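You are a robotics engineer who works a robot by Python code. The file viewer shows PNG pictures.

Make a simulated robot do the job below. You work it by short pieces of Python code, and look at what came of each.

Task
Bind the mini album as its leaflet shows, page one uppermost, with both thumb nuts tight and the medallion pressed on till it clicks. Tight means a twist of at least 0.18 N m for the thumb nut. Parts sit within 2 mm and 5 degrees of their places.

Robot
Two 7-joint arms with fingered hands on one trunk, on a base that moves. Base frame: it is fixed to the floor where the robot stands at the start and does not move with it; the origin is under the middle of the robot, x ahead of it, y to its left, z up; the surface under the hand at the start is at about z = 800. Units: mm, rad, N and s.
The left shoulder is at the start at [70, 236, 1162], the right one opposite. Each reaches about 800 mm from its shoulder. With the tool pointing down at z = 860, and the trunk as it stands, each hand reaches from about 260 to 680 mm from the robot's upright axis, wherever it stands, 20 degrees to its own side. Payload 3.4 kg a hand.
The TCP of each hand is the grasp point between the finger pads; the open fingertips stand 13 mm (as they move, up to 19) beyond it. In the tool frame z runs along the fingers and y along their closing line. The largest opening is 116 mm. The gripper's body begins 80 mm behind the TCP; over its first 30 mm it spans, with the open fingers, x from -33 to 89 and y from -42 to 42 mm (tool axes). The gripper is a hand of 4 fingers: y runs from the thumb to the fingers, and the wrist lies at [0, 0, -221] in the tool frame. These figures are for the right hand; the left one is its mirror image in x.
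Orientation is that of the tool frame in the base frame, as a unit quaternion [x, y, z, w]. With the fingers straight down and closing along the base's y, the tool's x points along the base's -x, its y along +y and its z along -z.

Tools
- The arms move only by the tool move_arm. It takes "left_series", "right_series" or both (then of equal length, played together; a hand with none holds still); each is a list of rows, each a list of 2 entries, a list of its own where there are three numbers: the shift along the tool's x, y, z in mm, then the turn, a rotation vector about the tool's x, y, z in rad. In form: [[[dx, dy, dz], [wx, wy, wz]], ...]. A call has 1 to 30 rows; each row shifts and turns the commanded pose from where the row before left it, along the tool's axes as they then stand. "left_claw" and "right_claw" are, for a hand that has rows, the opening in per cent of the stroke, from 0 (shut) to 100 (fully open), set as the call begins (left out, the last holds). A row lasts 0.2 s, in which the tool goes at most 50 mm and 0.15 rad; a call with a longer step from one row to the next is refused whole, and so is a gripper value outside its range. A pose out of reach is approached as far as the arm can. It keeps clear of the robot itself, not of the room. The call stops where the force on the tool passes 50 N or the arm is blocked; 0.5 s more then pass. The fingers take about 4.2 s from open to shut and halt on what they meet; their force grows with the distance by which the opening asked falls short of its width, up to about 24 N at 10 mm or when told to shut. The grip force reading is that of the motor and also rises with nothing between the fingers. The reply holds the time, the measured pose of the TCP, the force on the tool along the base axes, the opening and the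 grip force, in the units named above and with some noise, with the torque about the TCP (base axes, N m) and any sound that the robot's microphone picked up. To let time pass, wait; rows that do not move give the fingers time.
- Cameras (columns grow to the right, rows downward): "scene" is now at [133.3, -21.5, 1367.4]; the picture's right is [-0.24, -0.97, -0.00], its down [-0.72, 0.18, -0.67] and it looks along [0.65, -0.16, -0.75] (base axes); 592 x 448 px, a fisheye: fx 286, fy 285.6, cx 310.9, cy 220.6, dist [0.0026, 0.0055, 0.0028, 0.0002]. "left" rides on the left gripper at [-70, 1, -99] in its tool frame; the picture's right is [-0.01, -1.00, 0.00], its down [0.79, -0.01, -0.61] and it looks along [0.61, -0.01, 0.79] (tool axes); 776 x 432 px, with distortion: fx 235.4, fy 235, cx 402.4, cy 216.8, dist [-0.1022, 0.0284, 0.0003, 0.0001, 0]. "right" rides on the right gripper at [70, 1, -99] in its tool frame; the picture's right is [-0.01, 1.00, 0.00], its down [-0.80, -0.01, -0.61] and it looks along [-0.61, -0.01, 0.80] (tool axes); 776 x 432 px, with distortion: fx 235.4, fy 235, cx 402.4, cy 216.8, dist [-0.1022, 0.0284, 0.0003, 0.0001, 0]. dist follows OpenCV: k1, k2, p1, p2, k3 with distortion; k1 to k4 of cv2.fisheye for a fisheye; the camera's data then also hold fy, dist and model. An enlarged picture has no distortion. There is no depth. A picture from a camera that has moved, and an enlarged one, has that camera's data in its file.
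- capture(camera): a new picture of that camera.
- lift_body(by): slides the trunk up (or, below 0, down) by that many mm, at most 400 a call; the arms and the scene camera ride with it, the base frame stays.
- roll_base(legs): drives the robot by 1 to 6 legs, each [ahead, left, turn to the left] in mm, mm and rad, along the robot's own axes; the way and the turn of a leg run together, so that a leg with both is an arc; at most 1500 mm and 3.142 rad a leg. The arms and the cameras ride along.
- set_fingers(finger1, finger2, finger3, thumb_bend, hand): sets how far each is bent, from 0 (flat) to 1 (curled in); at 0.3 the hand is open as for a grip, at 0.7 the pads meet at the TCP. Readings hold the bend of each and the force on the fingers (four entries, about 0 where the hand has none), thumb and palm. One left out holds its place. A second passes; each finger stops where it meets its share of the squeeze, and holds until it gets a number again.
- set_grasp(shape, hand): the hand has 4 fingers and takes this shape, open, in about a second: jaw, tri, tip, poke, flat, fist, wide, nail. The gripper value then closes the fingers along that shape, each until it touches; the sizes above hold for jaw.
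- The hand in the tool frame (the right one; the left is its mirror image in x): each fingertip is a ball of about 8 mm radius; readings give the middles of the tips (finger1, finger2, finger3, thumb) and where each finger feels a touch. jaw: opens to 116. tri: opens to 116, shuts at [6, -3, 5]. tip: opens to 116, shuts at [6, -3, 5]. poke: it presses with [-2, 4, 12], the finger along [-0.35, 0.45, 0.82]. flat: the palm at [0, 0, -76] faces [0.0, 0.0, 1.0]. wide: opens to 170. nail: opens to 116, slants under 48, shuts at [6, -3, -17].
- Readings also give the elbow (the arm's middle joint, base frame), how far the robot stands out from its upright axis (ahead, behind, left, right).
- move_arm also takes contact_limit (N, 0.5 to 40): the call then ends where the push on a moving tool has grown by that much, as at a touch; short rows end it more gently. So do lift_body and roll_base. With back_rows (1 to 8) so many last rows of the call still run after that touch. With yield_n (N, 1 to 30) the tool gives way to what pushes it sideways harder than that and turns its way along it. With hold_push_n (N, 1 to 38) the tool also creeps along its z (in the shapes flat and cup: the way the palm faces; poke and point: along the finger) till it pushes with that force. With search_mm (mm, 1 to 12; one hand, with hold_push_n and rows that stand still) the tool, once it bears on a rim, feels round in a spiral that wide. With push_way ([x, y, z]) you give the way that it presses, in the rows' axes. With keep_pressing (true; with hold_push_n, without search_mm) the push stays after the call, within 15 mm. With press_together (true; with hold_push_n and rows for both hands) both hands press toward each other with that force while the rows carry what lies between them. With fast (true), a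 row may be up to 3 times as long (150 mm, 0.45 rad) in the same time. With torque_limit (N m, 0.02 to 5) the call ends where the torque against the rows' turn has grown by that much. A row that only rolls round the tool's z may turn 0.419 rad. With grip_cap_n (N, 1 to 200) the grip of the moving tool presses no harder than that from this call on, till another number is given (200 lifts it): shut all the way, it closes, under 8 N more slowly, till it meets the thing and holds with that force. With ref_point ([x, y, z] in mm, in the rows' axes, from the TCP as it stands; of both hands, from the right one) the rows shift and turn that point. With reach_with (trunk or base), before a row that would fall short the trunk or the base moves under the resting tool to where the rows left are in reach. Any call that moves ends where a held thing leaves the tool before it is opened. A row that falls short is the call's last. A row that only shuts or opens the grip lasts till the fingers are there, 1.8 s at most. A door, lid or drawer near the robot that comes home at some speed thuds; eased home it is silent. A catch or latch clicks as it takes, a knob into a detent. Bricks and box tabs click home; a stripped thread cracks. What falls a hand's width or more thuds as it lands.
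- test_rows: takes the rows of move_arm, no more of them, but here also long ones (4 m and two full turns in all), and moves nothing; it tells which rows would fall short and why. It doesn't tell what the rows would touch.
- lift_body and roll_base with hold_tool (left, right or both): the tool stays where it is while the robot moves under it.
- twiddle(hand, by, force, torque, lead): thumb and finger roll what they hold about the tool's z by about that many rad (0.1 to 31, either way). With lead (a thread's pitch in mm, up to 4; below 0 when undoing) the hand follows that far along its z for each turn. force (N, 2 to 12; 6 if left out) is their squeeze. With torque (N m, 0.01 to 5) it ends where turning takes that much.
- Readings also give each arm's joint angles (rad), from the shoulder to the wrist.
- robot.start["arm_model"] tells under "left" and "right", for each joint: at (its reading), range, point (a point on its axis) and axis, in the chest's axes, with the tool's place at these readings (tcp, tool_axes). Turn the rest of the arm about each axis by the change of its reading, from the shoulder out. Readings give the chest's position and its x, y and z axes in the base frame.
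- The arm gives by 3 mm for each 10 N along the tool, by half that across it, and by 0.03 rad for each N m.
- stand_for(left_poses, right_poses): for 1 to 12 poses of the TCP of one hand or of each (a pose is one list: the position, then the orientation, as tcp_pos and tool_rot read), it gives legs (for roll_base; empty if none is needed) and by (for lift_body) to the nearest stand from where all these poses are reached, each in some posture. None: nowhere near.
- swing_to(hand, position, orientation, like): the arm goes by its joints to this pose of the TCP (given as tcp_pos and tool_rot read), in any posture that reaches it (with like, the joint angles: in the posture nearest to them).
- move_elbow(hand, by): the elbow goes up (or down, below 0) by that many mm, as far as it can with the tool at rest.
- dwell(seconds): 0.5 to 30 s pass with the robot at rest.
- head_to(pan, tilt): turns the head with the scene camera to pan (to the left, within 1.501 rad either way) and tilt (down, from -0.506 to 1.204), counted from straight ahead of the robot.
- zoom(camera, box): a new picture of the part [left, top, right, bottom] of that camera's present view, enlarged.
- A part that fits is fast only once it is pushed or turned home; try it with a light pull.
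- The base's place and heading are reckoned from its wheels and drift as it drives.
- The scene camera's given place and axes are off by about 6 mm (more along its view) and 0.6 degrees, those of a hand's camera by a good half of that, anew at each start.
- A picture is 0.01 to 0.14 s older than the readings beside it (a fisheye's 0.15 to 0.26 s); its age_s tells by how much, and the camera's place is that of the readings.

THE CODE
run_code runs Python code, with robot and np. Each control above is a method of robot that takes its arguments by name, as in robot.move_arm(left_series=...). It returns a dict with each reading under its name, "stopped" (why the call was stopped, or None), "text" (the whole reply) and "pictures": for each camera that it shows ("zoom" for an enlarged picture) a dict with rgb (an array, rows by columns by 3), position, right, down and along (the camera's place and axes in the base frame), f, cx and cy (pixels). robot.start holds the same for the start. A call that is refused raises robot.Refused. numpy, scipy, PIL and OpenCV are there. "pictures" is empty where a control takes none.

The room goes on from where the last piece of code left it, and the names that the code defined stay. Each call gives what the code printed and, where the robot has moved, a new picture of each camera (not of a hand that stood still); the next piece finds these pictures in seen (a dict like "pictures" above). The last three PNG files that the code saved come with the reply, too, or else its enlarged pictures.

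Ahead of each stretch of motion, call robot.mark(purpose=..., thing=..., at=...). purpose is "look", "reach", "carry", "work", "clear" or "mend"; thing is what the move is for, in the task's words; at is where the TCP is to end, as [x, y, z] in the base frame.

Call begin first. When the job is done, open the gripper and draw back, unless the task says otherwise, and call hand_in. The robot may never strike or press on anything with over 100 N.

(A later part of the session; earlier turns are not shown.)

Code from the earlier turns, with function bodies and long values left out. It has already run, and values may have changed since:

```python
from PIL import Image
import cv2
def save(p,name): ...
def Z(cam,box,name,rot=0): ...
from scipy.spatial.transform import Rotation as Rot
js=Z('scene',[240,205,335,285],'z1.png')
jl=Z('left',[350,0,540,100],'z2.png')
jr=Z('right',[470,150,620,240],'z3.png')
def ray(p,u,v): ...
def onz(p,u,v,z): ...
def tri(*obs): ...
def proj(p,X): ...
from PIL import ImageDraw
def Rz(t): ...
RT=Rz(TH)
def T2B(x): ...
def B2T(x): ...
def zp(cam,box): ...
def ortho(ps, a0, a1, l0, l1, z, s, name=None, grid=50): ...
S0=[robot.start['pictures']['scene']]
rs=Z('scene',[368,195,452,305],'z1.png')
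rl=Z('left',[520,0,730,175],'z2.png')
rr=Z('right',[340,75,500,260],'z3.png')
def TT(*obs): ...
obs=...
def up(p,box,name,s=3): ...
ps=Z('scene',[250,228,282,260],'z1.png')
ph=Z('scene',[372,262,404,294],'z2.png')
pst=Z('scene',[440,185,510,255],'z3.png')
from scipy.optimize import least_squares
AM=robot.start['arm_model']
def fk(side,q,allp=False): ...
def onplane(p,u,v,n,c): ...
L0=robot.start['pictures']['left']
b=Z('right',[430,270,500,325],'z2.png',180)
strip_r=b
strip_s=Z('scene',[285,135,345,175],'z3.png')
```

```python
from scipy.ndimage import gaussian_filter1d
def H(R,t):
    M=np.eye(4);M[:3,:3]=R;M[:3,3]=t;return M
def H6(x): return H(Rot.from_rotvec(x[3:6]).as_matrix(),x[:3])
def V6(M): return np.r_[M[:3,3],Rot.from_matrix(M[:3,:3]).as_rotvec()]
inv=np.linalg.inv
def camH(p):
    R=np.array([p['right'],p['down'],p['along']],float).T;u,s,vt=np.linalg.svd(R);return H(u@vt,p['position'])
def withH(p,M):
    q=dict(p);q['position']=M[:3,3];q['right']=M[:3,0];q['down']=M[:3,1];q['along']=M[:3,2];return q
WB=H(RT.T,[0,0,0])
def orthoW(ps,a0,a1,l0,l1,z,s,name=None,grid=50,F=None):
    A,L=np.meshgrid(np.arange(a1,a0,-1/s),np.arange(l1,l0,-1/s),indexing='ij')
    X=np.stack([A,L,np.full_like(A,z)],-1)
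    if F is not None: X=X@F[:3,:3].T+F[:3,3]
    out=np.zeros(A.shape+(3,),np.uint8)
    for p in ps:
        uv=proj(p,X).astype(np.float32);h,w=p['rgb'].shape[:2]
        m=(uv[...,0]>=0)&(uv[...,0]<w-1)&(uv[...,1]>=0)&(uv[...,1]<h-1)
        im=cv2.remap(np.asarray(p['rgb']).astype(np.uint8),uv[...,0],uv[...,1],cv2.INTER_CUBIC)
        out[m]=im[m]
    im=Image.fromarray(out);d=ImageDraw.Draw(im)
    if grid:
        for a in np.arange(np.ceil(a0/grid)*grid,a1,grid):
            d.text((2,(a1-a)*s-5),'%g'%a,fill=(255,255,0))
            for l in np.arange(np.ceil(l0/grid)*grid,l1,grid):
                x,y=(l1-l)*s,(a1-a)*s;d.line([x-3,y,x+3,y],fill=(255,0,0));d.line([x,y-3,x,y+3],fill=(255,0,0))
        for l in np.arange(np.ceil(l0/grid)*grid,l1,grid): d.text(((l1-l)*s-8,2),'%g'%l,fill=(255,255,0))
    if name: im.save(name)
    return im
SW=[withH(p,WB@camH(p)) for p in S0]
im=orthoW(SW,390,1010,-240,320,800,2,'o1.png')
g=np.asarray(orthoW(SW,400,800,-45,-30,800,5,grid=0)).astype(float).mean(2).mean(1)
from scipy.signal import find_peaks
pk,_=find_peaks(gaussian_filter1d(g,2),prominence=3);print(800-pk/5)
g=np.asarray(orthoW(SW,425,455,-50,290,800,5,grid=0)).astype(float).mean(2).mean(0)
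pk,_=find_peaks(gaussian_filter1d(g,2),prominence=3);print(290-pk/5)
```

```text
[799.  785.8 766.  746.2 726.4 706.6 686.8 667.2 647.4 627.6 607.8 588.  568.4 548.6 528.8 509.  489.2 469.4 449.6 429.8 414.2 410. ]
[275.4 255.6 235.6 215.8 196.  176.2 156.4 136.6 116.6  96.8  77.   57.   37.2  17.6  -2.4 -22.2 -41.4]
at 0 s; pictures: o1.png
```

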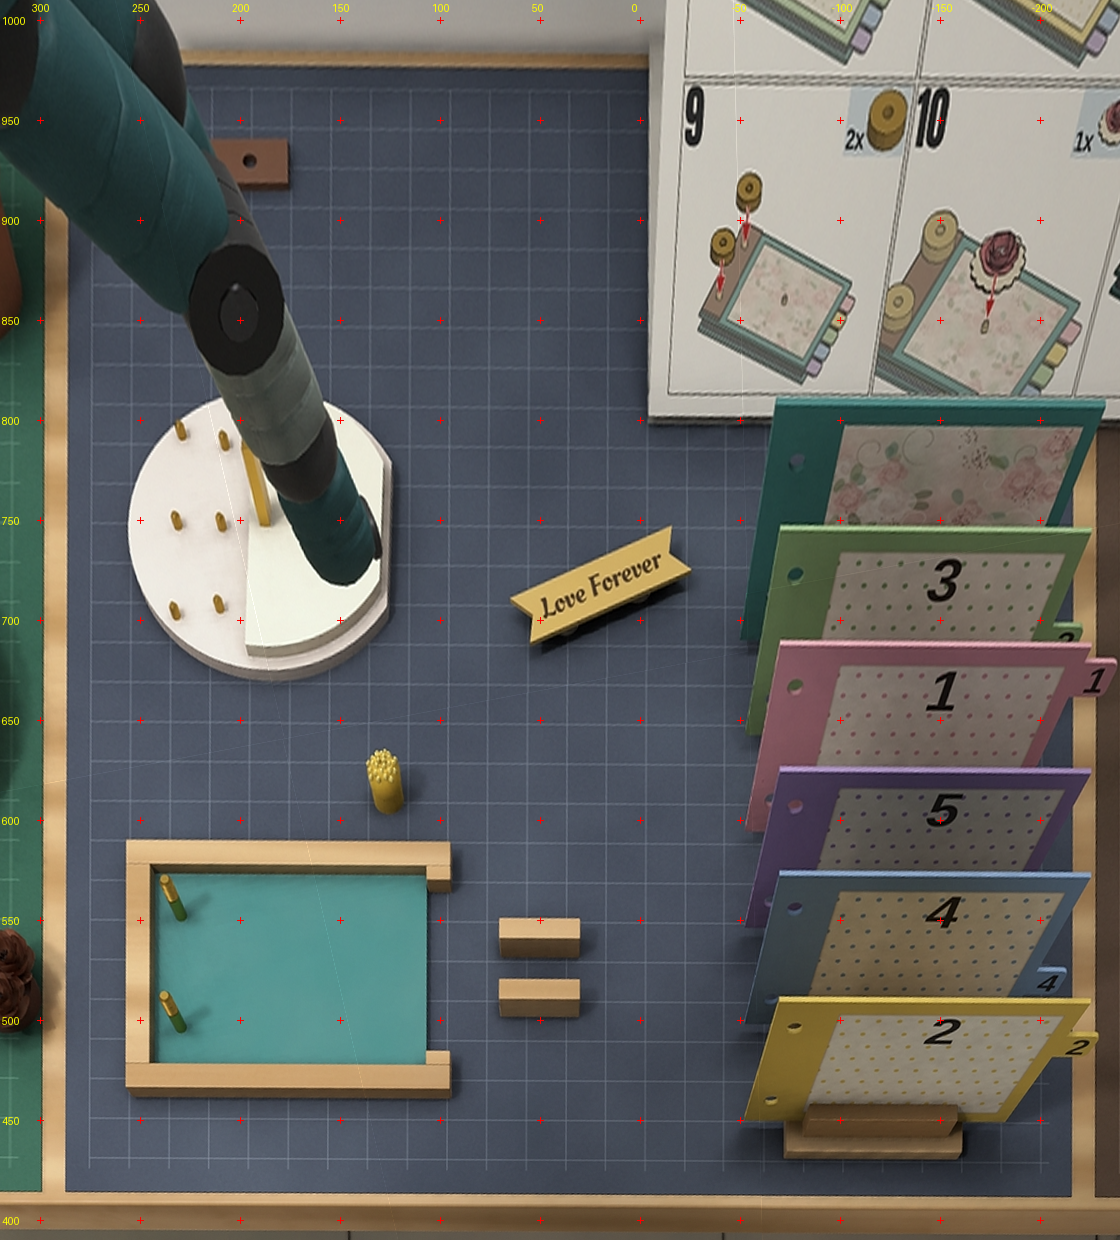

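```python
GP=np.array([[430+20*i,276-20*j,800.] for i in range(0,28) for j in range(0,25)])
def gridobs(ps,G=None,win=7,col='blue'):
    # ps: pictures posed in W. returns world points and unit-plane coords
    G=GP if G is None else G
    s=5;t=np.arange(-win,win+.01,1/s);A,L=np.meshgrid(t,t,indexing='ij');D=np.stack([A,L,0*A],-1)
    Xs=[];ns=[]
    for p in ps:
        img=np.asarray(p['rgb']).astype(np.float32);h,w=img.shape[:2]
        c=proj(p,G);ok=(c[:,0]>0)&(c[:,0]<w)&(c[:,1]>0)&(c[:,1]<h)
        for X in G[ok]:
            uv=proj(p,X+D).astype(np.float32)
            if uv.min()<0 or uv[...,0].max()>w-1 or uv[...,1].max()>h-1: continue
            pa=cv2.remap(img,uv[...,0],uv[...,1],cv2.INTER_LINEAR)
            m=pa.mean((0,1))
            if col=='blue' and not(m[2]>m[0]*1.1 and m[2]>m[1]*1.04): continue
            if col=='green' and not(m[1]>m[0]*1.2): continue
            g=pa.mean(2);ra=g.mean(1);rl=g.mean(0)
            res=(g-ra[:,None]-rl[None,:]+g.mean()).std()
            o=[];good=True
            for r in(ra,rl):
                f=gaussian_filter1d(r,1.5,mode='nearest')-gaussian_filter1d(r,8,mode='nearest');k=int(np.argmax(f))
                if k<5 or k>len(f)-6: good=False;break
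                rest=np.r_[f[:max(k-8,0)],f[k+9:]]
                if f[k]<1.5 or rest.max()>0.45*f[k] or res>0.8*f[k]: good=False;break
                o.append(t[k]+0.5*(f[k-1]-f[k+1])/(f[k-1]-2*f[k]+f[k+1])/s)
            if not good: continue
            d=X+[o[0],o[1],0]-p['position'];v=np.array([d@p['right'],d@p['down'],d@p['along']])
            Xs.append(X);ns.append(v/np.linalg.norm(v))
    return np.array(Xs),np.array(ns)
def resid(M,X,n):
    Xc=(X-M[:3,3])@M[:3,:3];return np.cross(Xc,n)
def pnp(M,X,n):
    r=least_squares(lambda x:resid(M@H6(x*[1,1,1,.002,.002,.002]),X,n).ravel(),np.zeros(6),loss='soft_l1',f_scale=.15)
    M2=M@H6(r.x*[1,1,1,.002,.002,.002]);e=np.linalg.norm(resid(M2,X,n),axis=1);return M2,e
def fitcam(ps,M,G=None,col='blue',wins=(10,6,5)):
    for win in wins:
        X,n=gridobs([withH(p,M) for p in ps],G,win,col)
        if len(X)<8: print('few grid points',len(X));return M,X,n,None
        M,e=pnp(M,X,n)
    k=e<max(0.3,3*np.median(e));return M,X[k],n[k],e[k]
Ms,Xs_,ns_,e=fitcam(S0[1:],WB@camH(S0[1]));print(len(e),e.mean(),V6(inv(WB@camH(S0[1]))@Ms)*[1,1,1,57.3,57.3,57.3])
R0=[zp('right',b) for b in([340,50,500,150],[430,100,620,215],[330,140,500,240],[400,220,520,320])]
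L0=[zp('left',b) for b in([330,0,500,95],[440,20,620,130],[520,70,680,170])]
# seed the hand cameras with the block corner seen by all
jsW=withH(js,Ms);print(onz(jsW,552,303,812),onz(withH(jl,WB@camH(jl)),634,65,812),onz(withH(jr,WB@camH(jr)),153,209,812))
print(onz(jsW,48,402,808),onz(withH(jl,WB@camH(jl)),54,44,808),onz(withH(jr,WB@camH(jr)),598,208,808))
```

```text
354 0.09667068791731684 [-0.83 -0.94 -5.95 -0.    0.07 -0.3 ]
[542.56  69.19 812.  ] [547.25  66.82 812.  ] [535.92  62.48 812.  ]
[461.15 253.96 808.  ] [466.79 253.99 808.  ] [457.38 244.84 808.  ]
at 0 s; pictures: 044_zoom.png, 045_zoom.png, 046_zoom.png
```

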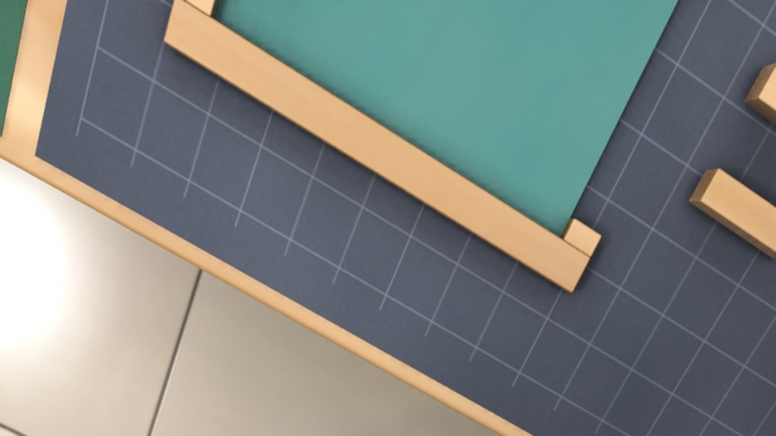

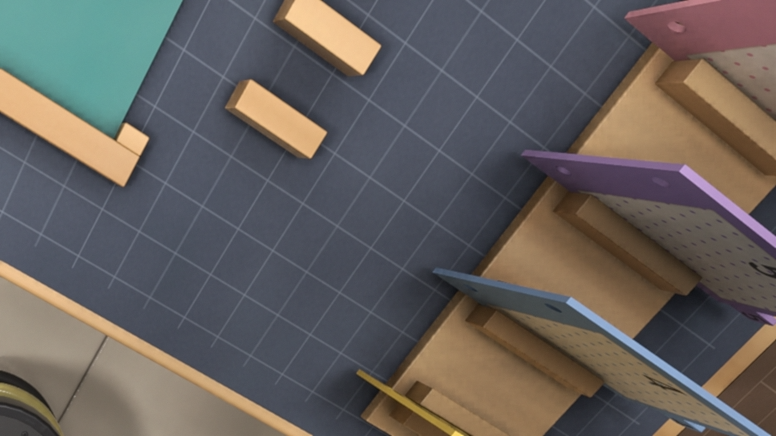

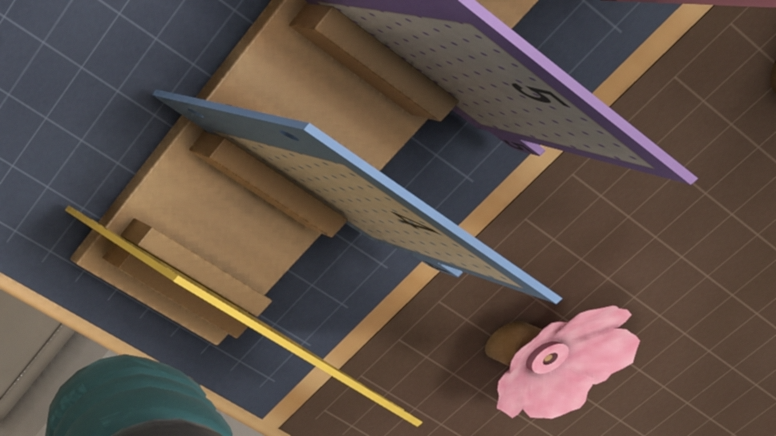

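```python
Ml,Xl_,nl_,e=fitcam(L0,H(np.eye(3),[-5,1,0])@WB@camH(L0[0]));print(len(e),e.mean(),V6(inv(WB@camH(L0[0]))@Ml)*[1,1,1,57.3,57.3,57.3],Ml[:3,3]-(WB@camH(L0[0]))[:3,3])
Mr,Xr_,nr_,e=fitcam(R0,H(np.eye(3),[6,6,0])@WB@camH(R0[0]));print(len(e),e.mean(),V6(inv(WB@camH(R0[0]))@Mr)*[1,1,1,57.3,57.3,57.3],Mr[:3,3]-(WB@camH(R0[0]))[:3,3])
print(Ms[:3,3]-(WB@camH(S0[1]))[:3,3])
def W0(p):
    for M,q in((Ms,S0[1]),(Ml,L0[0]),(Mr,R0[0])):
        if np.linalg.norm(p['position']-q['position'])<5: return withH(p,M)
obs.update({'jigNL':[(js,48,402),(jl,54,44),(jr,598,208)],'jigNR':[(js,456,470),(jl,440,282)],'stop':[(js,463,430),(jl,467,229)],'blk':[(js,552,303),(jl,634,65),(jr,153,209)],'jigFR':[(js,508,222),(jr,133,291)]})
for k,o in obs.items(): print(k,*tri(*[(W0(p),u,v) for p,u,v in o]))
CAL=[('scene',0,camH(S0[1]),Xs_,ns_),('left',0,camH(L0[0]),Xl_,nl_),('right',0,camH(R0[0]),Xr_,nr_)]
Image.new('RGB',(8,8)).save('n.png')
```

```text
104 0.049577728098862135 [-2.58  2.7   3.14 -0.11  0.18 -0.26] [-4.76  0.63 -0.85]
306 0.07456676432950449 [ 0.94  6.25 -0.54 -0.34  0.26 -0.32] [3.87 2.73 4.22]
[-3.36  0.2   5.06]
y_TL [444.58 -53.36 900.58] [0.49 0.98 0.64]
y_TR [ 445.36 -183.08  899.83] [0.08 0.29 0.36]
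b_TL [497.01 -53.37 900.16] [0.38 0.82 0.97]
b_TR [ 497.58 -182.63  900.27] [0.1  0.26 0.29]
v_TL [540.78 -53.47 899.55] [0.1  0.82 0.88]
v_TR [ 541.07 -183.15  899.39] [0.21 0.33 0.42]
p_TL [592.85 -53.4  899.86] [0.42 0.59 0.86]
p_TR [ 593.66 -183.23  899.02] [0.26 0.78 0.97]
g_TL [640.63 -53.11 899.73] [0.55 0.55]
g_TR [ 641.54 -183.32  899.93] [0.41 0.48 0.37]
y_BL [446.77 -53.98 807.88] [0.57 0.57]
b_BL [494.09 -53.14 809.15] [0.09 0.09]
v_BL [542.52 -53.37 808.33] [0.36 0.36]
p_BL [590.36 -53.27 807.99] [0.1 0.1]
nutR [ 684.92 -286.21  812.35] [0.39 0.36 0.56]
stembase [ 621.99 -287.84  831.39] [0.55 0.55]
pinkfl [ 492.1  -290.59  823.78] [0.23 0.23]
jigNL [460.66 253.92 809.23] [0.43 0.24 0.22]
jigNR [460.81  93.23 809.44] [0.02 0.02]
stop [479.2   93.6  808.74] [0.35 0.35]
blk [540.98  69.05 814.8 ] [0.4  0.49 0.23]
jigFR [583.14  93.86 809.05] [0.08 0.08]
at 0 s; pictures: n.png
```

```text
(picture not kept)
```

```python
def onpl(p,u,v,n,c):
    o,d=ray(p,u,v);n=np.array(n,float);return o+d*(c-o@n)/(d@n)
for uv0,uv1 in(((254.5,379),(246.5,334)),((307,241),(301,195))):
    b=onz(W0(ps),*uv0,803);print('post',b,onpl(W0(ps),*uv1,[1,0,0],b[0]))
print('stem top',onpl(W0(pst),339,196,[1,0,0],622))
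print('strip hole',tri((W0(strip_s),246,292),(W0(strip_r),775-499,435-194)),onz(W0(strip_r),775-383.5,435-164,803))
def ik(side,P,R,q0,w=0.02,qn=None):
    rg=np.array(AM[side]['range']);mid=rg.mean(1) if qn is None else qn
    def f(q):
        p,r=fk(side,q);return np.r_[(p-P)/100,Rot.from_matrix(r@R.T).as_rotvec()*2,w*((q-mid)/(rg[:,1]-rg[:,0])*2)**3]
    r=least_squares(f,np.clip(q0,rg[:,0]+1e-3,rg[:,1]-1e-3),bounds=(rg[:,0],rg[:,1]),max_nfev=60)
    return r.x,np.linalg.norm(r.fun[:6]),np.min(np.minimum(r.x-rg[:,0],rg[:,1]-r.x))
def Rax(x=None,y=None,z=None):
    n=lambda v:np.array(v,float)/np.linalg.norm(v)
    z=n(z)
    if x is not None: y=n(np.cross(z,x));x=np.cross(y,z)
    else: x=n(np.cross(y,z));y=np.cross(z,x)
    return np.array([x,y,z]).T
PSI=np.radians(52);c,s_=np.cos(PSI),np.sin(PSI)
# page frame: origin page centre, X = towards top edge, Y = towards hole edge, Z = face normal (flat = W axes)
G_R=H(Rax(x=[c,s_,0],z=[-s_,c,0]),[23,-42,0])
def pageRack(a): return H(np.array([[0,0,1],[0,1,0],[-1,0,0.]]).T,[a,-118.3,854.5])
G_L=H(Rax(x=[0,-1,0],z=[0,0,-1]),[0,15,9])
PH=H(np.eye(3),[522,160,955]);PJ=H(np.eye(3),[522,175,820])
def interp(A,B,t):
    return H(A[:3,:3]@Rot.from_rotvec(t*Rot.from_matrix(A[:3,:3].T@B[:3,:3]).as_rotvec()).as_matrix(),A[:3,3]*(1-t)+B[:3,3]*t)
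def trial(ab,lb,h,zc,verbose=False):
    C=H(Rz(np.radians(h)),[ab,lb,zc]);Ci=inv(C);out=[]
    for side,seq in(('right',[pageRack(541)@G_R,PH@G_R,pageRack(445)@G_R,PH@G_R,pageRack(688)@G_R]),('left',[PH@G_L,PJ@G_L])):
        q=np.array(robot.start[side+'_joint angles']);cur=H(*fk(side,q)[::-1])
        for T in seq:
            T=Ci@T
            for t in(.5,1): M=interp(cur,T,t);q,e,mg=ik(side,M[:3,3],M[:3,:3],q)
            cur=T;out.append(mg if e<0.01 else -e)
            if verbose: pts=fk(side,q,True)[2];print(side,q,round(e,3),(C@np.r_[pts[3],1])[:3],(C@np.r_[pts[5],1])[:3])
    return np.array(out)
for ab,lb,h,zc in[(150,0,0,1162),(150,0,24,1162),(150,-50,12,1162),(200,0,0,1162),(200,0,12,1162),(200,-50,0,1162),(200,0,12,1230),(200,0,24,1230),(240,0,0,1230)]:
    print(ab,lb,h,zc,trial(ab,lb,h,zc))
```

```text
post [493.85 229.26 803.  ] [493.85 228.57 826.91]
post [549.78 229.11 803.  ] [549.78 228.34 826.84]
stem top [ 622.   -287.56  954.27]
strip hole (array([928.76, 195.61, 803.53]), array([0.09, 0.09])) [928.76 252.3  803.  ]
150 0 0 1162 [ 0.11 -2.01  0.1  -2.01 -0.08  0.3   0.37]
150 0 24 1162 [ 0.18 -1.22 -0.18 -1.22  0.33  0.6   0.68]
150 -50 12 1162 [ 0.17 -1.7  -0.14 -1.7   0.1   0.5   0.57]
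200 0 0 1162 [ 0.14 -1.83 -0.11 -1.83  0.04  0.11  0.18]
200 0 12 1162 [ 0.12 -1.41 -0.31 -1.41  0.22  0.32  0.38]
200 -50 0 1162 [ 0.03 -2.   -0.17 -2.   -0.03  0.08  0.17]
200 0 12 1230 [ 0.25 -1.54  0.   -1.54  0.11  0.33  0.5 ]
200 0 24 1230 [ 0.17 -1.12 -0.05 -1.12  0.44  0.54  0.71]
240 0 0 1230 [ 0.2  -1.88  0.    0.34  0.82 -0.05  0.19]
at 0 s; pictures: none, as the robot has not moved
```

```python
trial(200,0,12,1230,True)
rng=np.random.default_rng(0)
def allik(side,M,n=25):
    rg=np.array(AM[side]['range']);S=[]
    for i in range(n):
        q,e,mg=ik(side,M[:3,3],M[:3,:3],rng.uniform(rg[:,0],rg[:,1]))
        if e<0.01 and not any(np.abs(q-s[0]).max()<0.3 for s in S): S.append((q,mg))
    return S
C=H(Rz(np.radians(12)),[200,0,1230])
for nm,T in(('rack',pageRack(541)@G_R),('hand',PH@G_R)):
    for q,mg in allik('right',inv(C)@T): print(nm,q,round(mg,2),(C@np.r_[fk('right',q,True)[2][3],1])[:3])
```

```text
right [-0.72  2.18 -0.26  2.26  0.39  0.24  2.13] 0.0 [ 479.46 -413.32 1326.77] [ 541.01 -296.62 1051.96]
right [-1.15  2.57  0.4   2.16  1.02  0.74  3.  ] 1.541 [ 564.43 -304.77 1302.96] [ 571.63 -133.41 1050.95]
right [-0.43  2.02 -0.71  2.51  0.71  0.06  1.52] 0.0 [ 428.33 -451.38 1314.04] [ 445.03 -296.63 1051.93]
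right [-1.15  2.57  0.4   2.16  1.02  0.74  3.  ] 1.541 [ 564.43 -304.77 1302.96] [ 571.63 -133.4  1050.95]
right [-1.04  2.35  0.12  1.71  0.24  0.56  2.53] 0.0 [ 532.24 -366.32 1304.59] [ 687.98 -296.62 1051.99]
left [ 1.64  0.72 -1.79  2.19 -1.63  1.4   1.25] 0.0 [ 401.53  449.82 1238.97] [ 522.    175.01 1185.5 ]
left [ 1.18  0.73 -1.76  2.01 -2.03  1.31  1.16] 0.0 [ 383.49  446.06 1140.78] [ 521.99  190.01 1050.5 ]
rack [-0.72  2.18 -0.26  2.26  0.39  0.24  2.13] 0.25 [ 479.46 -413.32 1326.77]
rack [ 1.9  -0.22  2.57  2.26 -1.36 -1.32 -1.74] 0.0 [ 562.42 -115.76 1296.42]
rack [ 1.9  -0.22  2.57  2.26  1.78  1.32  1.4 ] 0.0 [ 562.42 -115.7  1296.33]
rack [ 0.53  1.66 -1.26  2.26 -1.26  0.53 -2.76] 0.24 [ 380.64 -482.23 1232.86]
rack [-0.77  2.3  -0.27  2.26 -2.34 -0.31 -1.36] 0.25 [ 497.9  -389.24 1339.18]
rack [-0.65  0.78  0.27  2.26  1.37 -1.29  0.43] 0.25 [ 266.13 -427.87 1063.04]
rack [ 2.94  1.41  2.57  2.26  2.01 -0.44  0.3 ] 0.0 [ 399.83 -475.66 1254.29]
rack [ 0.38  1.67 -1.11  2.26  1.9  -0.52  0.37] 0.25 [ 383.22 -481.54 1235.87]
rack [-0.71  0.93  0.26  2.26 -1.69  1.15 -2.68] 0.25 [ 281.63 -451.19 1093.2 ]
hand [ 0.9   0.34 -1.38  1.05 -0.52  1.53 -1.91] 0.48 [ 536.92 -233.77 1069.71]
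hand [ 0.68  0.24 -0.93  1.05  2.23 -1.66  1.39] 0.34 [ 503.71 -219.84 1030.93]
hand [ 1.39  0.19 -2.35  1.05 -2.77 -1.49  0.78] 0.09 [ 580.3  -191.81 1163.46]
at 0 s; pictures: none, as the robot has not moved
```

```python
def mkGR(psi,v=33,u=103):
    c,s=np.cos(np.radians(psi)),np.sin(np.radians(psi));return H(Rax(x=[-c,-s,0],z=[-s,c,0]),[v,65-u,0])
G_R=mkGR(90);G_L=H(Rax(x=[0,-1,0],z=[0,0,-1]),[0,25,9])
def mkPH(pitch,yaw,roll,pos): return H(Rz(np.radians(yaw))@Rot.from_rotvec([0,-np.radians(pitch),0]).as_matrix()@Rz(np.radians(roll)),pos)
def trial(ab,lb,h,zc,PH,verbose=False):
    C=H(Rz(np.radians(h)),[ab,lb,zc]);Ci=inv(C);out=[];trav=[]
    for side,seq in(('right',[pageRack(541)@G_R,PH@G_R,pageRack(445)@G_R,pageRack(688)@G_R]),('left',[PH@G_L,PJ@G_L])):
        q=np.array(robot.start[side+'_joint angles']);cur=H(*fk(side,q)[::-1]);Q=[]
        for T in seq:
            T=Ci@T
            for t in(.5,1): M=interp(cur,T,t);q,e,mg=ik(side,M[:3,3],M[:3,:3],q)
            cur=T;out.append(mg if e<0.01 else -e);Q.append(q)
            if verbose: pts=fk(side,q,True)[2];print(side,q,round(e,3),(C@np.r_[pts[3],1])[:3],(C@np.r_[pts[5],1])[:3])
        trav.append(np.linalg.norm(Q[1]-Q[0]))
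    return np.array(out),np.array(trav)
for st in[(130,0,24,1162),(130,40,24,1200),(160,60,12,1200),(160,80,0,1200),(100,40,24,1200)]:
    for hp in[(45,0,0),(45,-25,0),(45,-25,15),(60,-20,10)]:
        print(st,hp,*trial(*st,mkPH(*hp,[520,70,950])))
```

```text
(130, 0, 24, 1162) (45, 0, 0) [ 0.1  -0.04 -0.44  0.39  0.28  0.68] [2.22 1.38]
(130, 0, 24, 1162) (45, -25, 0) [ 0.1   0.19 -0.44  0.39  0.27  0.68] [1.88 1.04]
(130, 0, 24, 1162) (45, -25, 15) [ 0.1   0.01 -0.44  0.39  0.26  0.68] [2.19 1.14]
(130, 0, 24, 1162) (60, -20, 10) [ 0.1   0.05 -0.44  0.39 -0.1   0.68] [1.92 1.6 ]
(130, 40, 24, 1200) (45, 0, 0) [ 0.14  0.32 -0.36  0.62  0.4   0.61] [2.59 1.38]
(130, 40, 24, 1200) (45, -25, 0) [ 0.14  0.53 -0.36  0.61  0.31  0.61] [2.06 1.08]
(130, 40, 24, 1200) (45, -25, 15) [ 0.14  0.34 -0.36  0.61  0.28  0.61] [2.54 1.18]
(130, 40, 24, 1200) (60, -20, 10) [ 0.14  0.43 -0.36  0.61 -0.13  0.61] [2.43 2.6 ]
(160, 60, 12, 1200) (45, 0, 0) [ 0.18 -0.33 -0.29  0.15  0.22  0.65] [1.71 1.38]
(160, 60, 12, 1200) (45, -25, 0) [ 0.18  0.04 -0.29  0.15  0.12  0.65] [1.65 1.  ]
(160, 60, 12, 1200) (45, -25, 15) [ 0.18 -0.26 -0.29  0.15  0.11  0.65] [1.72 1.11]
(160, 60, 12, 1200) (60, -20, 10) [ 0.18 -0.05 -0.29  0.15  0.    0.65] [1.59 2.36]
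(160, 80, 0, 1200) (45, 0, 0) [ 0.22 -0.83  0.01 -0.09  0.14  0.47] [1.19 1.48]
(160, 80, 0, 1200) (45, -25, 0) [ 0.22 -0.36  0.01 -0.09  0.01  0.47] [1.24 1.02]
(160, 80, 0, 1200) (45, -25, 15) [ 0.22 -0.75  0.01 -0.09  0.    0.47] [1.23 1.13]
(160, 80, 0, 1200) (60, -20, 10) [ 0.22 -0.53  0.01 -0.09  0.    0.47] [1.1 2. ]
(100, 40, 24, 1200) (45, 0, 0) [ 0.25  0.26 -0.18  0.59  0.42  0.53] [2.82 1.42]
(100, 40, 24, 1200) (45, -25, 0) [ 0.25  0.48 -0.18  0.62  0.36  0.53] [2.32 1.12]
(100, 40, 24, 1200) (45, -25, 15) [ 0.25  0.28 -0.18  0.63  0.34  0.53] [2.78 1.23]
(100, 40, 24, 1200) (60, -20, 10) [ 0.25  0.4  -0.18  0.61 -0.14  0.53] [2.64 2.22]
at 0 s; pictures: none, as the robot has not moved
```

```python
for st in[(60,30,24,1162),(70,60,16,1162),(80,80,12,1162),(90,100,12,1162),(90,100,18,1162),(90,100,12,1210),(80,60,16,1210)]:
    for hp,pos in[((40,-20,0),[500,70,940]),((35,-30,-10),[500,70,940]),((45,-30,-10),[520,60,940])]:
        print(st,hp,*trial(*st,mkPH(*hp,pos)))
trial(90,100,12,1162,mkPH(45,-30,-10,[520,60,940]),True)
```

```text
(60, 30, 24, 1162) (40, -20, 0) [0.37 0.05 0.   0.55 0.56 0.45] [1.89 1.16]
(60, 30, 24, 1162) (35, -30, -10) [0.37 0.21 0.   0.55 0.66 0.45] [1.71 0.9 ]
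(60, 30, 24, 1162) (45, -30, -10) [0.37 0.29 0.   0.55 0.59 0.45] [1.52 1.08]
(70, 60, 16, 1162) (40, -20, 0) [ 0.45 -0.05  0.07  0.08  0.44  0.63] [1.65 1.06]
(70, 60, 16, 1162) (35, -30, -10) [0.45 0.09 0.07 0.08 0.54 0.63] [1.52 0.8 ]
(70, 60, 16, 1162) (45, -30, -10) [0.45 0.17 0.07 0.08 0.49 0.63] [1.34 1.  ]
(80, 80, 12, 1162) (40, -20, 0) [ 0.47 -0.12  0.09  0.04  0.39  0.67] [1.54 1.01]
(80, 80, 12, 1162) (35, -30, -10) [0.47 0.06 0.09 0.04 0.47 0.67] [1.48 0.76]
(80, 80, 12, 1162) (45, -30, -10) [0.47 0.13 0.09 0.04 0.44 0.67] [1.3  0.96]
(90, 100, 12, 1162) (40, -20, 0) [0.44 0.   0.06 0.56 0.4  0.67] [1.67 0.99]
(90, 100, 12, 1162) (35, -30, -10) [0.44 0.11 0.06 0.56 0.47 0.67] [1.52 0.74]
(90, 100, 12, 1162) (45, -30, -10) [0.44 0.19 0.06 0.56 0.45 0.67] [1.35 0.95]
(90, 100, 18, 1162) (40, -20, 0) [ 0.35  0.11 -0.02  0.55  0.49  0.51] [2.   1.03]
(90, 100, 18, 1162) (35, -30, -10) [ 0.35  0.26 -0.02  0.55  0.57  0.51] [1.8  0.77]
(90, 100, 18, 1162) (45, -30, -10) [ 0.35  0.36 -0.02  0.55  0.48  0.51] [1.63 0.97]
(90, 100, 12, 1210) (40, -20, 0) [ 0.41 -0.16  0.11  0.64  0.41  0.65] [1.56 1.06]
(90, 100, 12, 1210) (35, -30, -10) [0.41 0.   0.11 0.64 0.51 0.65] [1.59 0.79]
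(90, 100, 12, 1210) (45, -30, -10) [0.41 0.08 0.11 0.64 0.29 0.65] [1.37 1.  ]
(80, 60, 16, 1210) (40, -20, 0) [ 0.41 -0.17  0.09  0.64  0.4   0.63] [1.6  1.11]
(80, 60, 16, 1210) (35, -30, -10) [0.41 0.   0.09 0.64 0.53 0.63] [1.63 0.84]
(80, 60, 16, 1210) (45, -30, -10) [0.41 0.08 0.09 0.64 0.32 0.63] [1.4  1.04]
right [-0.55  2.02  0.2   2.08 -1.4   1.06  0.84] 0.0 [ 341.46 -335.9  1253.36] [ 541.   -156.34 1108.91]
right [-0.96  2.33  0.56  1.69 -0.3   1.23  0.97] 0.0 [ 417.15 -261.37 1258.16] [ 628.53  -96.95 1112.51]
right [ 0.16  1.89 -0.49  2.46 -1.6   1.13  1.  ] 0.0 [ 272.25 -370.21 1240.48] [ 445.06 -156.33 1108.9 ]
right [ 1.49  1.   -1.62  1.34 -1.58  1.44  0.55] 0.0 [ 416.7  -289.76 1147.83] [ 688.   -156.33 1108.9 ]
left [ 1.56  0.32 -1.75  2.06 -2.42  1.08  1.1 ] 0.0 [ 356.98  459.91 1154.71] [ 393.83  161.29 1106.07]
left [ 1.45  0.27 -1.78  1.54 -1.68  1.33  1.09] 0.0 [ 359.76  447.14 1124.71] [ 521.98  200.01 1050.5 ]
at 0 s; pictures: none, as the robot has not moved
```

```python
for hp,pos in[((45,-35,-10),[500,60,940]),((45,-35,-15),[490,70,940]),((50,-35,-12),[490,70,940])]:
    print(hp,*trial(60,80,14,1162,mkPH(*hp,pos)))
LAST=robot.start
def upd(r):
    global LAST;LAST=r
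    if r.get('stopped'): print('STOPPED:',r['stopped'])
    return r
def baseW():
    x,y,h=LAST['robot x, y, heading'];return WB@H(Rz(h),[x,y,0])
def leg_to(a,l,hdeg):
    D=inv(baseW())@H(Rz(np.radians(hdeg)),[a,l,0]);th=np.arctan2(D[1,0],D[0,0])
    # a leg is a twist: invert the arc
    V=np.eye(2) if abs(th)<1e-6 else np.array([[np.sin(th),-(1-np.cos(th))],[1-np.cos(th),np.sin(th)]])/th
    v=np.linalg.solve(V,D[:2,3]);return [float(v[0]),float(v[1]),float(th)]
def toB(p): return [round(float(v),1) for v in (inv(WB)@np.r_[np.asarray(p,float)[:3],1])[:3]]
def mark(purpose,thing,p): robot.mark(purpose=purpose,thing=thing,at=toB(p))
mark('reach','page 5',(pageRack(541)@G_R)[:3,3])
lg=leg_to(60,80,14);print(lg)
r=upd(robot.roll_base(legs=[lg]));print(r['text'])
```

```text
(45, -35, -10) [0.48 0.23 0.13 0.02 0.49 0.61] [1.19 1.05]
(45, -35, -15) [0.48 0.29 0.13 0.02 0.44 0.61] [1.14 1.11]
(50, -35, -12) [0.48 0.3  0.13 0.02 0.33 0.61] [1.07 1.26]
[84.79250707059032, 56.207014231976494, -0.1825142422074104]
time_s: 1.9
left_tcp_pos: [490.7, -46.0, 1130.5]
left_tool_rot: [0.093, 0.996, 0.001, 0.0]
left_force: [-0.9, 0.1, -0.4]
left_torque: [0.01, -0.01, 0.0]
left_width: 115.6
left_finger_force: 0.0
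left_shape: jaw
left_bend: [0.3, 0.3, 0.3, 0.3]
left_finger forces: [0.0, 0.1, 0.0, 0.1, 0.0, 0.1]
left_fingertips: [[-19.1, 65.9, 5.3], [18.6, 65.7, 4.8], [18.6, -66.3, 5.4], [-19.4, -66.1, 5.3]]
left_joint angles: [1.827, 0.169, -1.265, 1.487, -1.333, 1.93, -0.171]
left_elbow: [464.5, 239.9, 1238.7]
right_tcp_pos: [362.5, -367.9, 1110.0]
right_tool_rot: [0.093, 0.996, 0.001, 0.0]
right_force: [-0.2, 0.3, 0.8]
right_torque: [0.01, -0.01, -0.02]
right_width: 116.0
right_finger_force: 0.0
right_shape: jaw
right_bend: [0.3, 0.3, 0.3, 0.3]
right_finger forces: [0.0, 0.0, 0.0, 0.1, 0.0, 0.0]
right_fingertips: [[18.5, 65.7, 4.8], [-19.7, 66.5, 4.5], [-19.5, -66.3, 4.7], [19.1, -65.3, 5.0]]
right_joint angles: [0.225, 1.946, 0.178, 2.077, -1.044, 1.73, 2.112]
right_elbow: [73.5, -445.8, 1271.7]
trunk travel left (down, up): [-668.0, 272.0]
robot x, y, heading: [89.4, 49.1, -0.185]
stands out: [506.0, 263.0, 320.0, 566.0]
chest position: [92.2, 47.1, 1161.9]
chest axes: [[0.9828, -0.1849, -0.0014], [0.1849, 0.9828, 0.0017], [0.0011, -0.002, 1.0]]
head pan, tilt: [-0.239, 0.838]
at 2 s; pictures: scene, right, left
```

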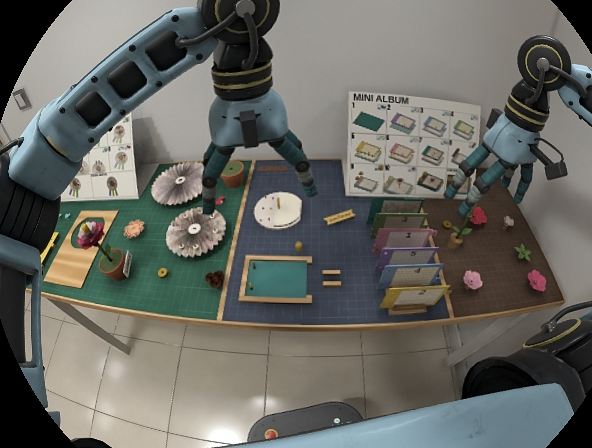

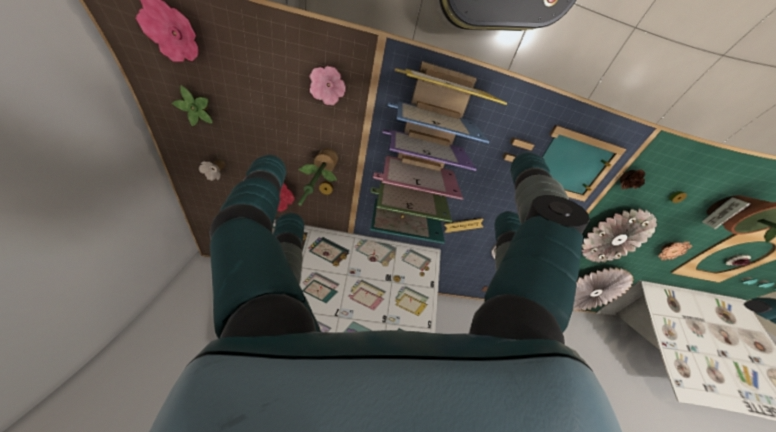

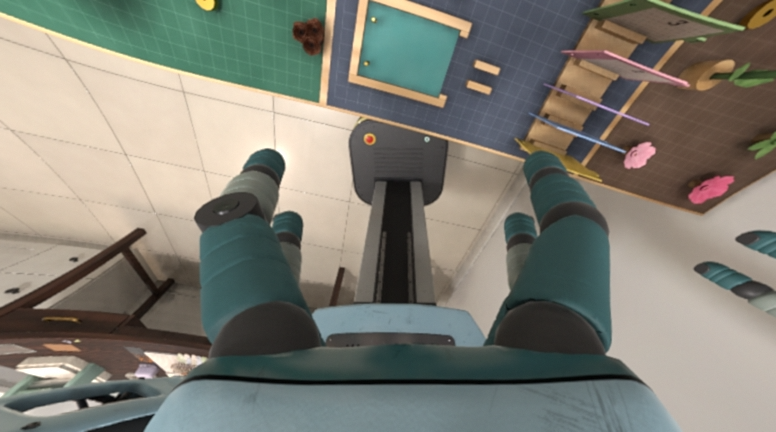

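```python
XC={'scene':inv(WB@camH(S0[1]))@Ms,'left':inv(WB@camH(L0[0]))@Ml,'right':inv(WB@camH(R0[0]))@Mr}
STAND=1;WBs={0:WB.copy(),1:WB.copy()}
def look(cam,boxes,add=True,wins=(9,6,5),quiet=False):
    ps=[zp(cam,b) for b in boxes];N=camH(ps[0]);M0=WB@N@XC[cam]
    M,X,n,e=fitcam(ps,M0,wins=wins)
    if e is not None:
        if not quiet: print(cam,len(e),round(e.mean(),3),'dpos',M[:3,3]-M0[:3,3],'drot',V6(inv(M0)@M)[3:]*57.3)
        if add and len(e)>15: CAL.append((cam,STAND,N,X,n))
    return [withH(p,M) for p in ps]
def calib():
    global WB
    cams=['scene','left','right'];st=sorted(WBs);sc=np.array([1,1,1,.002,.002,.002])
    meas=[]
    for cam,s,N,X,n in CAL:
        M,_=pnp(WBs[s]@N@XC[cam],X,n)
        J=np.array([(resid(M@H6(np.eye(6)[i]*sc*.1),X,n)-resid(M,X,n)).ravel()/.1 for i in range(6)]).T
        Cv=inv(J.T@J/0.15**2)+np.diag([.3,.3,.3,.4,.4,.4])**2*(9 if cam=='scene' else 1)
        meas.append((cam,s,N,M,np.linalg.cholesky(inv(Cv)).T))
    def unp(x):
        return {c:H6(x[6*i:6*i+6]*sc) for i,c in enumerate(cams)},{s:H(Rz(x[21+3*i]*.002)@WBs[s][:3,:3],[WBs[s][0,3]+x[19+3*i],WBs[s][1,3]+x[20+3*i],x[18]]) for i,s in enumerate(st)}
    def f(x):
        xc,wb=unp(x);r=[Lw@(V6(inv(M)@wb[s]@N@xc[cam])/sc) for cam,s,N,M,Lw in meas]
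        return np.concatenate(r+[x[:6]/[6,6,8,5,5,5],x[6:12]/3,x[12:18]/3,x[18:19]/5,x[19:]/100])
    r=least_squares(f,np.zeros(19+3*len(st)),loss='soft_l1',f_scale=2);xc,wb=unp(r.x);XC.update(xc);WBs.update(wb);WB=WBs[STAND]
    sd=np.sqrt(np.diag(inv(r.jac.T@r.jac)))
    print('WB',V6(WB)*[1,1,1,57.3,57.3,57.3],'sd z',sd[18].round(2),'rms',np.sqrt((r.fun[:6*len(meas)]**2).mean()).round(2))
    for i,c in enumerate(cams): print(c,V6(XC[c])*[1,1,1,57.3,57.3,57.3],sd[6*i:6*i+3])
S1=look('scene',[[225,225,335,330],[310,215,450,330],[245,155,355,245]])
L1=look('left',[[320,0,480,110],[430,10,600,140]])
R1=look('right',[[370,40,530,140],[500,90,660,210],[360,140,500,290]])
calib()
a=Z('scene',[340,88,486,205],'z1.png');b=Z('scene',[412,135,482,205],'z2.png');save(L1[0],'z3.png')
```

```text
scene 384 0.13 dpos [1.93 2.99 0.06] drot [-0.13 -0.09 -0.21]
left 121 0.044 dpos [ 0.49  2.68 -0.04] drot [-0.07  0.16 -0.16]
right 255 0.081 dpos [-0.21  2.7  -0.42] drot [ 0.05  0.19 -0.18]
WB [-0.18 -0.43  1.56  0.    0.   25.02] sd z 2.06 rms 0.65
scene [-1.59 -1.33 -3.38 -0.06  0.36 -0.02] [2.29 2.4  2.11]
left [ 0.37  0.53  3.5  -0.16 -0.06  0.06] [2.07 2.08 2.3 ]
right [-0.    3.52 -0.34 -0.31  0.04  0.  ] [2.03 2.4  2.03]
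z1.png 3.12 times; it has an f, cx and cy of its own (592, 592, 3)
z2.png 6.18 times; it has an f, cx and cy of its own (592, 592, 3)
at 2 s; pictures: z1.png, z2.png, z3.png
```

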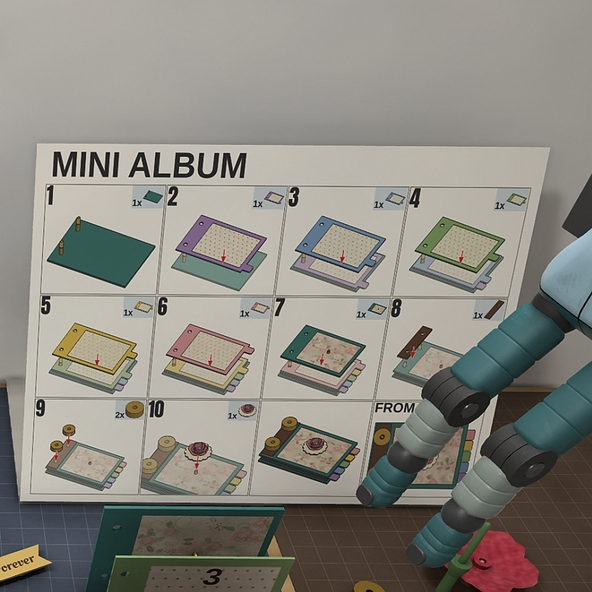

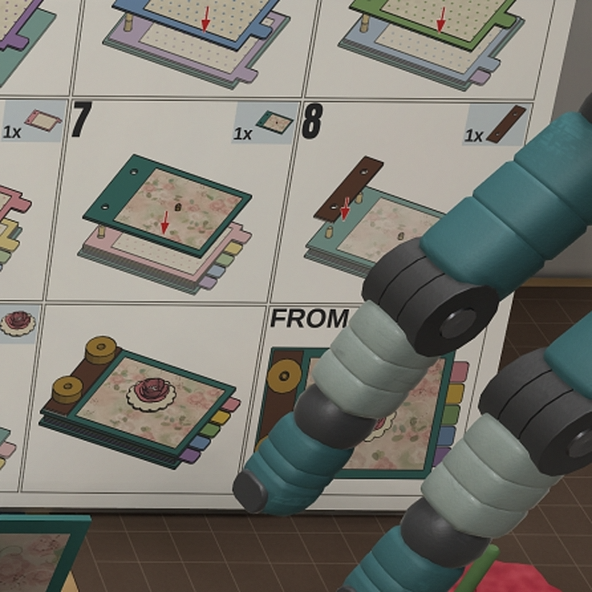

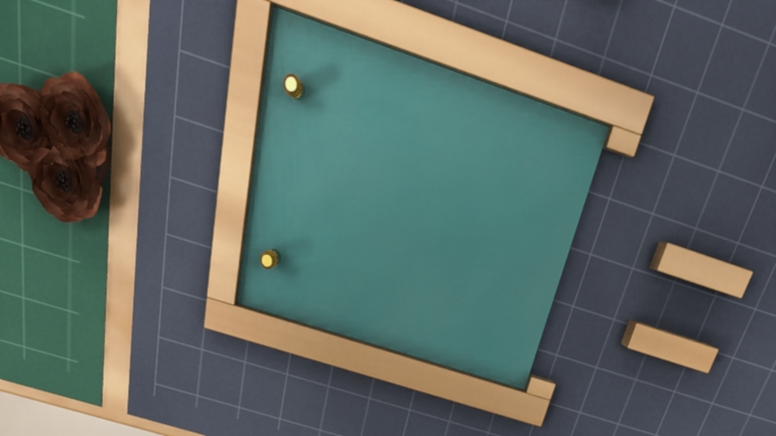

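```python
from scipy.interpolate import BSpline
def tcpB(side,r=None):
    r=r or LAST;return H(Rot.from_quat(r[side+'_tool_rot']).as_matrix(),r[side+'_tcp_pos'])
def tcp(side,r=None): return WB@tcpB(side,r)
def Tr(*v): return H(np.eye(3),v)
def dense(wps,blend=0.45,n=40):
    # polyline of poses with rounded corners
    out=[wps[0]];prev=wps[0]
    for i in range(1,len(wps)):
        if i<len(wps)-1:
            A=interp(wps[i],wps[i-1],blend);B=interp(wps[i],wps[i+1],blend)
            out+=[interp(prev,A,t) for t in np.linspace(0,1,n)[1:]]
            out+=[interp(interp(A,wps[i],t),interp(wps[i],B,t),t) for t in np.linspace(0,1,n)[1:]];prev=B
        else: out+=[interp(prev,wps[i],t) for t in np.linspace(0,1,n)[1:]]
    return out
def cum(D,vm,wm):
    d=[max(np.linalg.norm(v[:3])/vm,np.linalg.norm(v[3:])/wm)+1e-9 for v in(V6(inv(a)@b) for a,b in zip(D,D[1:]))];return np.r_[0,np.cumsum(d)]
def prof(n):
    w=np.ones(n)
    for i,k in enumerate((.35,.7)):
        if i<n: w[i]=min(w[i],k);w[n-1-i]=min(w[n-1-i],k)
    return w
def nrows(L):
    n=1
    while prof(n).sum()<L: n+=1
    return n
def plan(paths,vm=42,wm=0.135,nmin=1,delay={},start={}):
    Ds={s:dense([start.get(s,tcp(s))]+list(w)) for s,w in paths.items()};Cs={s:cum(D,vm[s] if isinstance(vm,dict) else vm,wm) for s,D in Ds.items()}
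    n=max([nmin]+[nrows(c[-1])+delay.get(s,0) for s,c in Cs.items()]);P={}
    for s,D in Ds.items():
        k=delay.get(s,0);w=np.r_[np.zeros(k),prof(n-k)];ts=np.r_[0,np.cumsum(w)]/w.sum()*Cs[s][-1];ix=np.interp(ts,Cs[s],np.arange(len(D)))
        P[s]=[interp(D[min(int(i),len(D)-2)],D[min(int(i),len(D)-2)+1],i-min(int(i),len(D)-2)) for i in ix]
    return P
def rows(Ps): return [[[round(float(x),3) for x in v[:3]],[round(float(x),5) for x in v[3:]]] for v in(V6(inv(a)@b) for a,b in zip(Ps,Ps[1:]))]
def state(sides=('left','right')):
    for s in sides:
        T=tcp(s);print(s,'pos',T[:3,3],'z',T[:3,2],'x',T[:3,0],'w',LAST[s+'_width'],'gf',LAST[s+'_finger_force'],'F',WB[:3,:3]@LAST[s+'_force'],'ff',LAST[s+'_finger forces'],'q',np.array(LAST[s+'_joint angles']))
def run(P,**kw):
    r=upd(robot.move_arm(**{s+'_series':rows(p) for s,p in P.items()},**kw))
    for s,p in P.items(): print(s,len(p)-1,'rows; err',V6(inv(p[-1])@tcp(s))*[1,1,1,57.3,57.3,57.3])
    state(P.keys())
    for ln in r['text'].split('\n'):
        if not ln.startswith(('left_','right_','trunk','robot x','stands','chest','head','time_s')): print('>>',ln)
    return r
def test(P): print(robot.test_rows(**{s+'_series':rows(p) for s,p in P.items()})['text'])
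def handS(side,T,w):
    m=1 if side=='right' else -1;S=[]
    for sx in(-19,19):
        for sy in(-1,1):
            for t in np.linspace(0,1,9): S.append([sx,sy*((w/2+8)*(1-t)+30*t+8*np.sin(np.pi*t)),8-88*t,9+5*min(1,2*t)])
    S+=[[0,0,-105,44],[0,0,-140,46],[0,0,-180,42],[0,0,-221,48],[m*72,0,-100,22],[m*50,0,-105,20]]
    S=np.array(S,float);S[:,:3]=S[:,:3]@T[:3,:3].T+T[:3,3];return S
def pageS(T):
    S=np.array([[x,y,0,1.] for x in np.linspace(-45,45,10) for y in np.linspace(-78,65,15)]);S[:,:3]=S[:,:3]@T[:3,:3].T+T[:3,3];return S
def gap(A,B): return (np.linalg.norm(A[:,None,:3]-B[None,:,:3],axis=2)-A[:,None,3]-B[None,:,3]).min()
PH=mkPH(45,-35,-15,[490,70,940])
LWAIT=PH@G_L@Tr(0,0,-45)
P=plan({'right':[Tr(0,0,75)@pageRack(541)@G_R,Tr(0,0,45)@pageRack(541)@G_R],'left':[LWAIT]})
print(len(P['left']));test(P)
print(min(gap(handS('left',a,116),handS('right',b,116)) for a,b in zip(P['left'],P['right'])))
print(gap(handS('left',PH@G_L,90),handS('right',PH@G_R,2)),gap(handS('left',PH@G_L,116),handS('right',PH@G_R,20)))
```

```text
14
every row is in reach
left fingertips at the last pose, as now bent (base frame): [[490.0, -50.0, 936.0], [454.0, -62.0, 929.0], [470.0, -157.0, 1019.0], [505.0, -145.0, 1026.0]]
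right fingertips at the last pose, as now bent (base frame): [[357.0, -357.0, 927.0], [373.0, -323.0, 927.0], [492.0, -379.0, 927.0], [476.0, -413.0, 927.0]]
162.10811721117096
1.2949208542085024 -0.09410302404442206
at 2 s; pictures: scene
```

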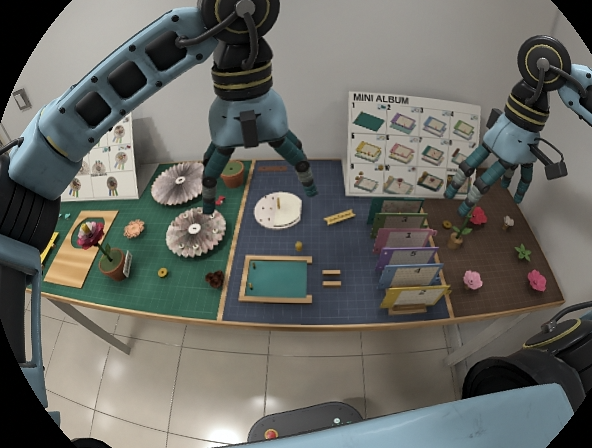

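```python
G_R=mkGR(90,v=33,u=103);G_L=H(Rax(x=[0,-1,0],z=[0,0,-1]),[0,28,9]);LWAIT=PH@G_L@Tr(0,0,-45)
mark('reach','page 5',(pageRack(541)@G_R)[:3,3])
P=plan({'right':[Tr(0,0,75)@pageRack(541)@G_R,Tr(0,0,42)@pageRack(541)@G_R],'left':[LWAIT]},nmin=15)
r=run(P,right_claw=17)
```

```text
right 15 rows; err [-1.52  2.15 -1.26 -0.16  0.04  0.31]
left 15 rows; err [-1.16  1.3  -2.58 -0.03 -0.3   0.06]
right pos [ 538.85 -154.78  930.76] z [-0. -0. -1.] x [-0.01 -1.    0.  ] w 17.4 gf 0.0 F [-0.16  0.59  0.  ] ff [0.0, 0.0, 0.0, 0.0, 0.0, 0.0] q [-0.49  1.98  0.3   2.05 -1.34  1.22  0.85]
left pos [477.22 113.75 984.46] z [ 0.58 -0.4  -0.71] x [-0.7  -0.69 -0.19] w 115.6 gf 0.0 F [-0.31  0.19  0.  ] ff [0.0, 0.0, 0.0, 0.1, 0.1, 0.1] q [ 1.45  0.53 -1.55  2.24 -2.31  1.11  0.73]
>> left joints allow a turn about the tool's z of: [5.236, -3.142]
>> right joints allow a turn about the tool's z of: [2.443, -3.84]
at 6 s; pictures: scene, right, left
```

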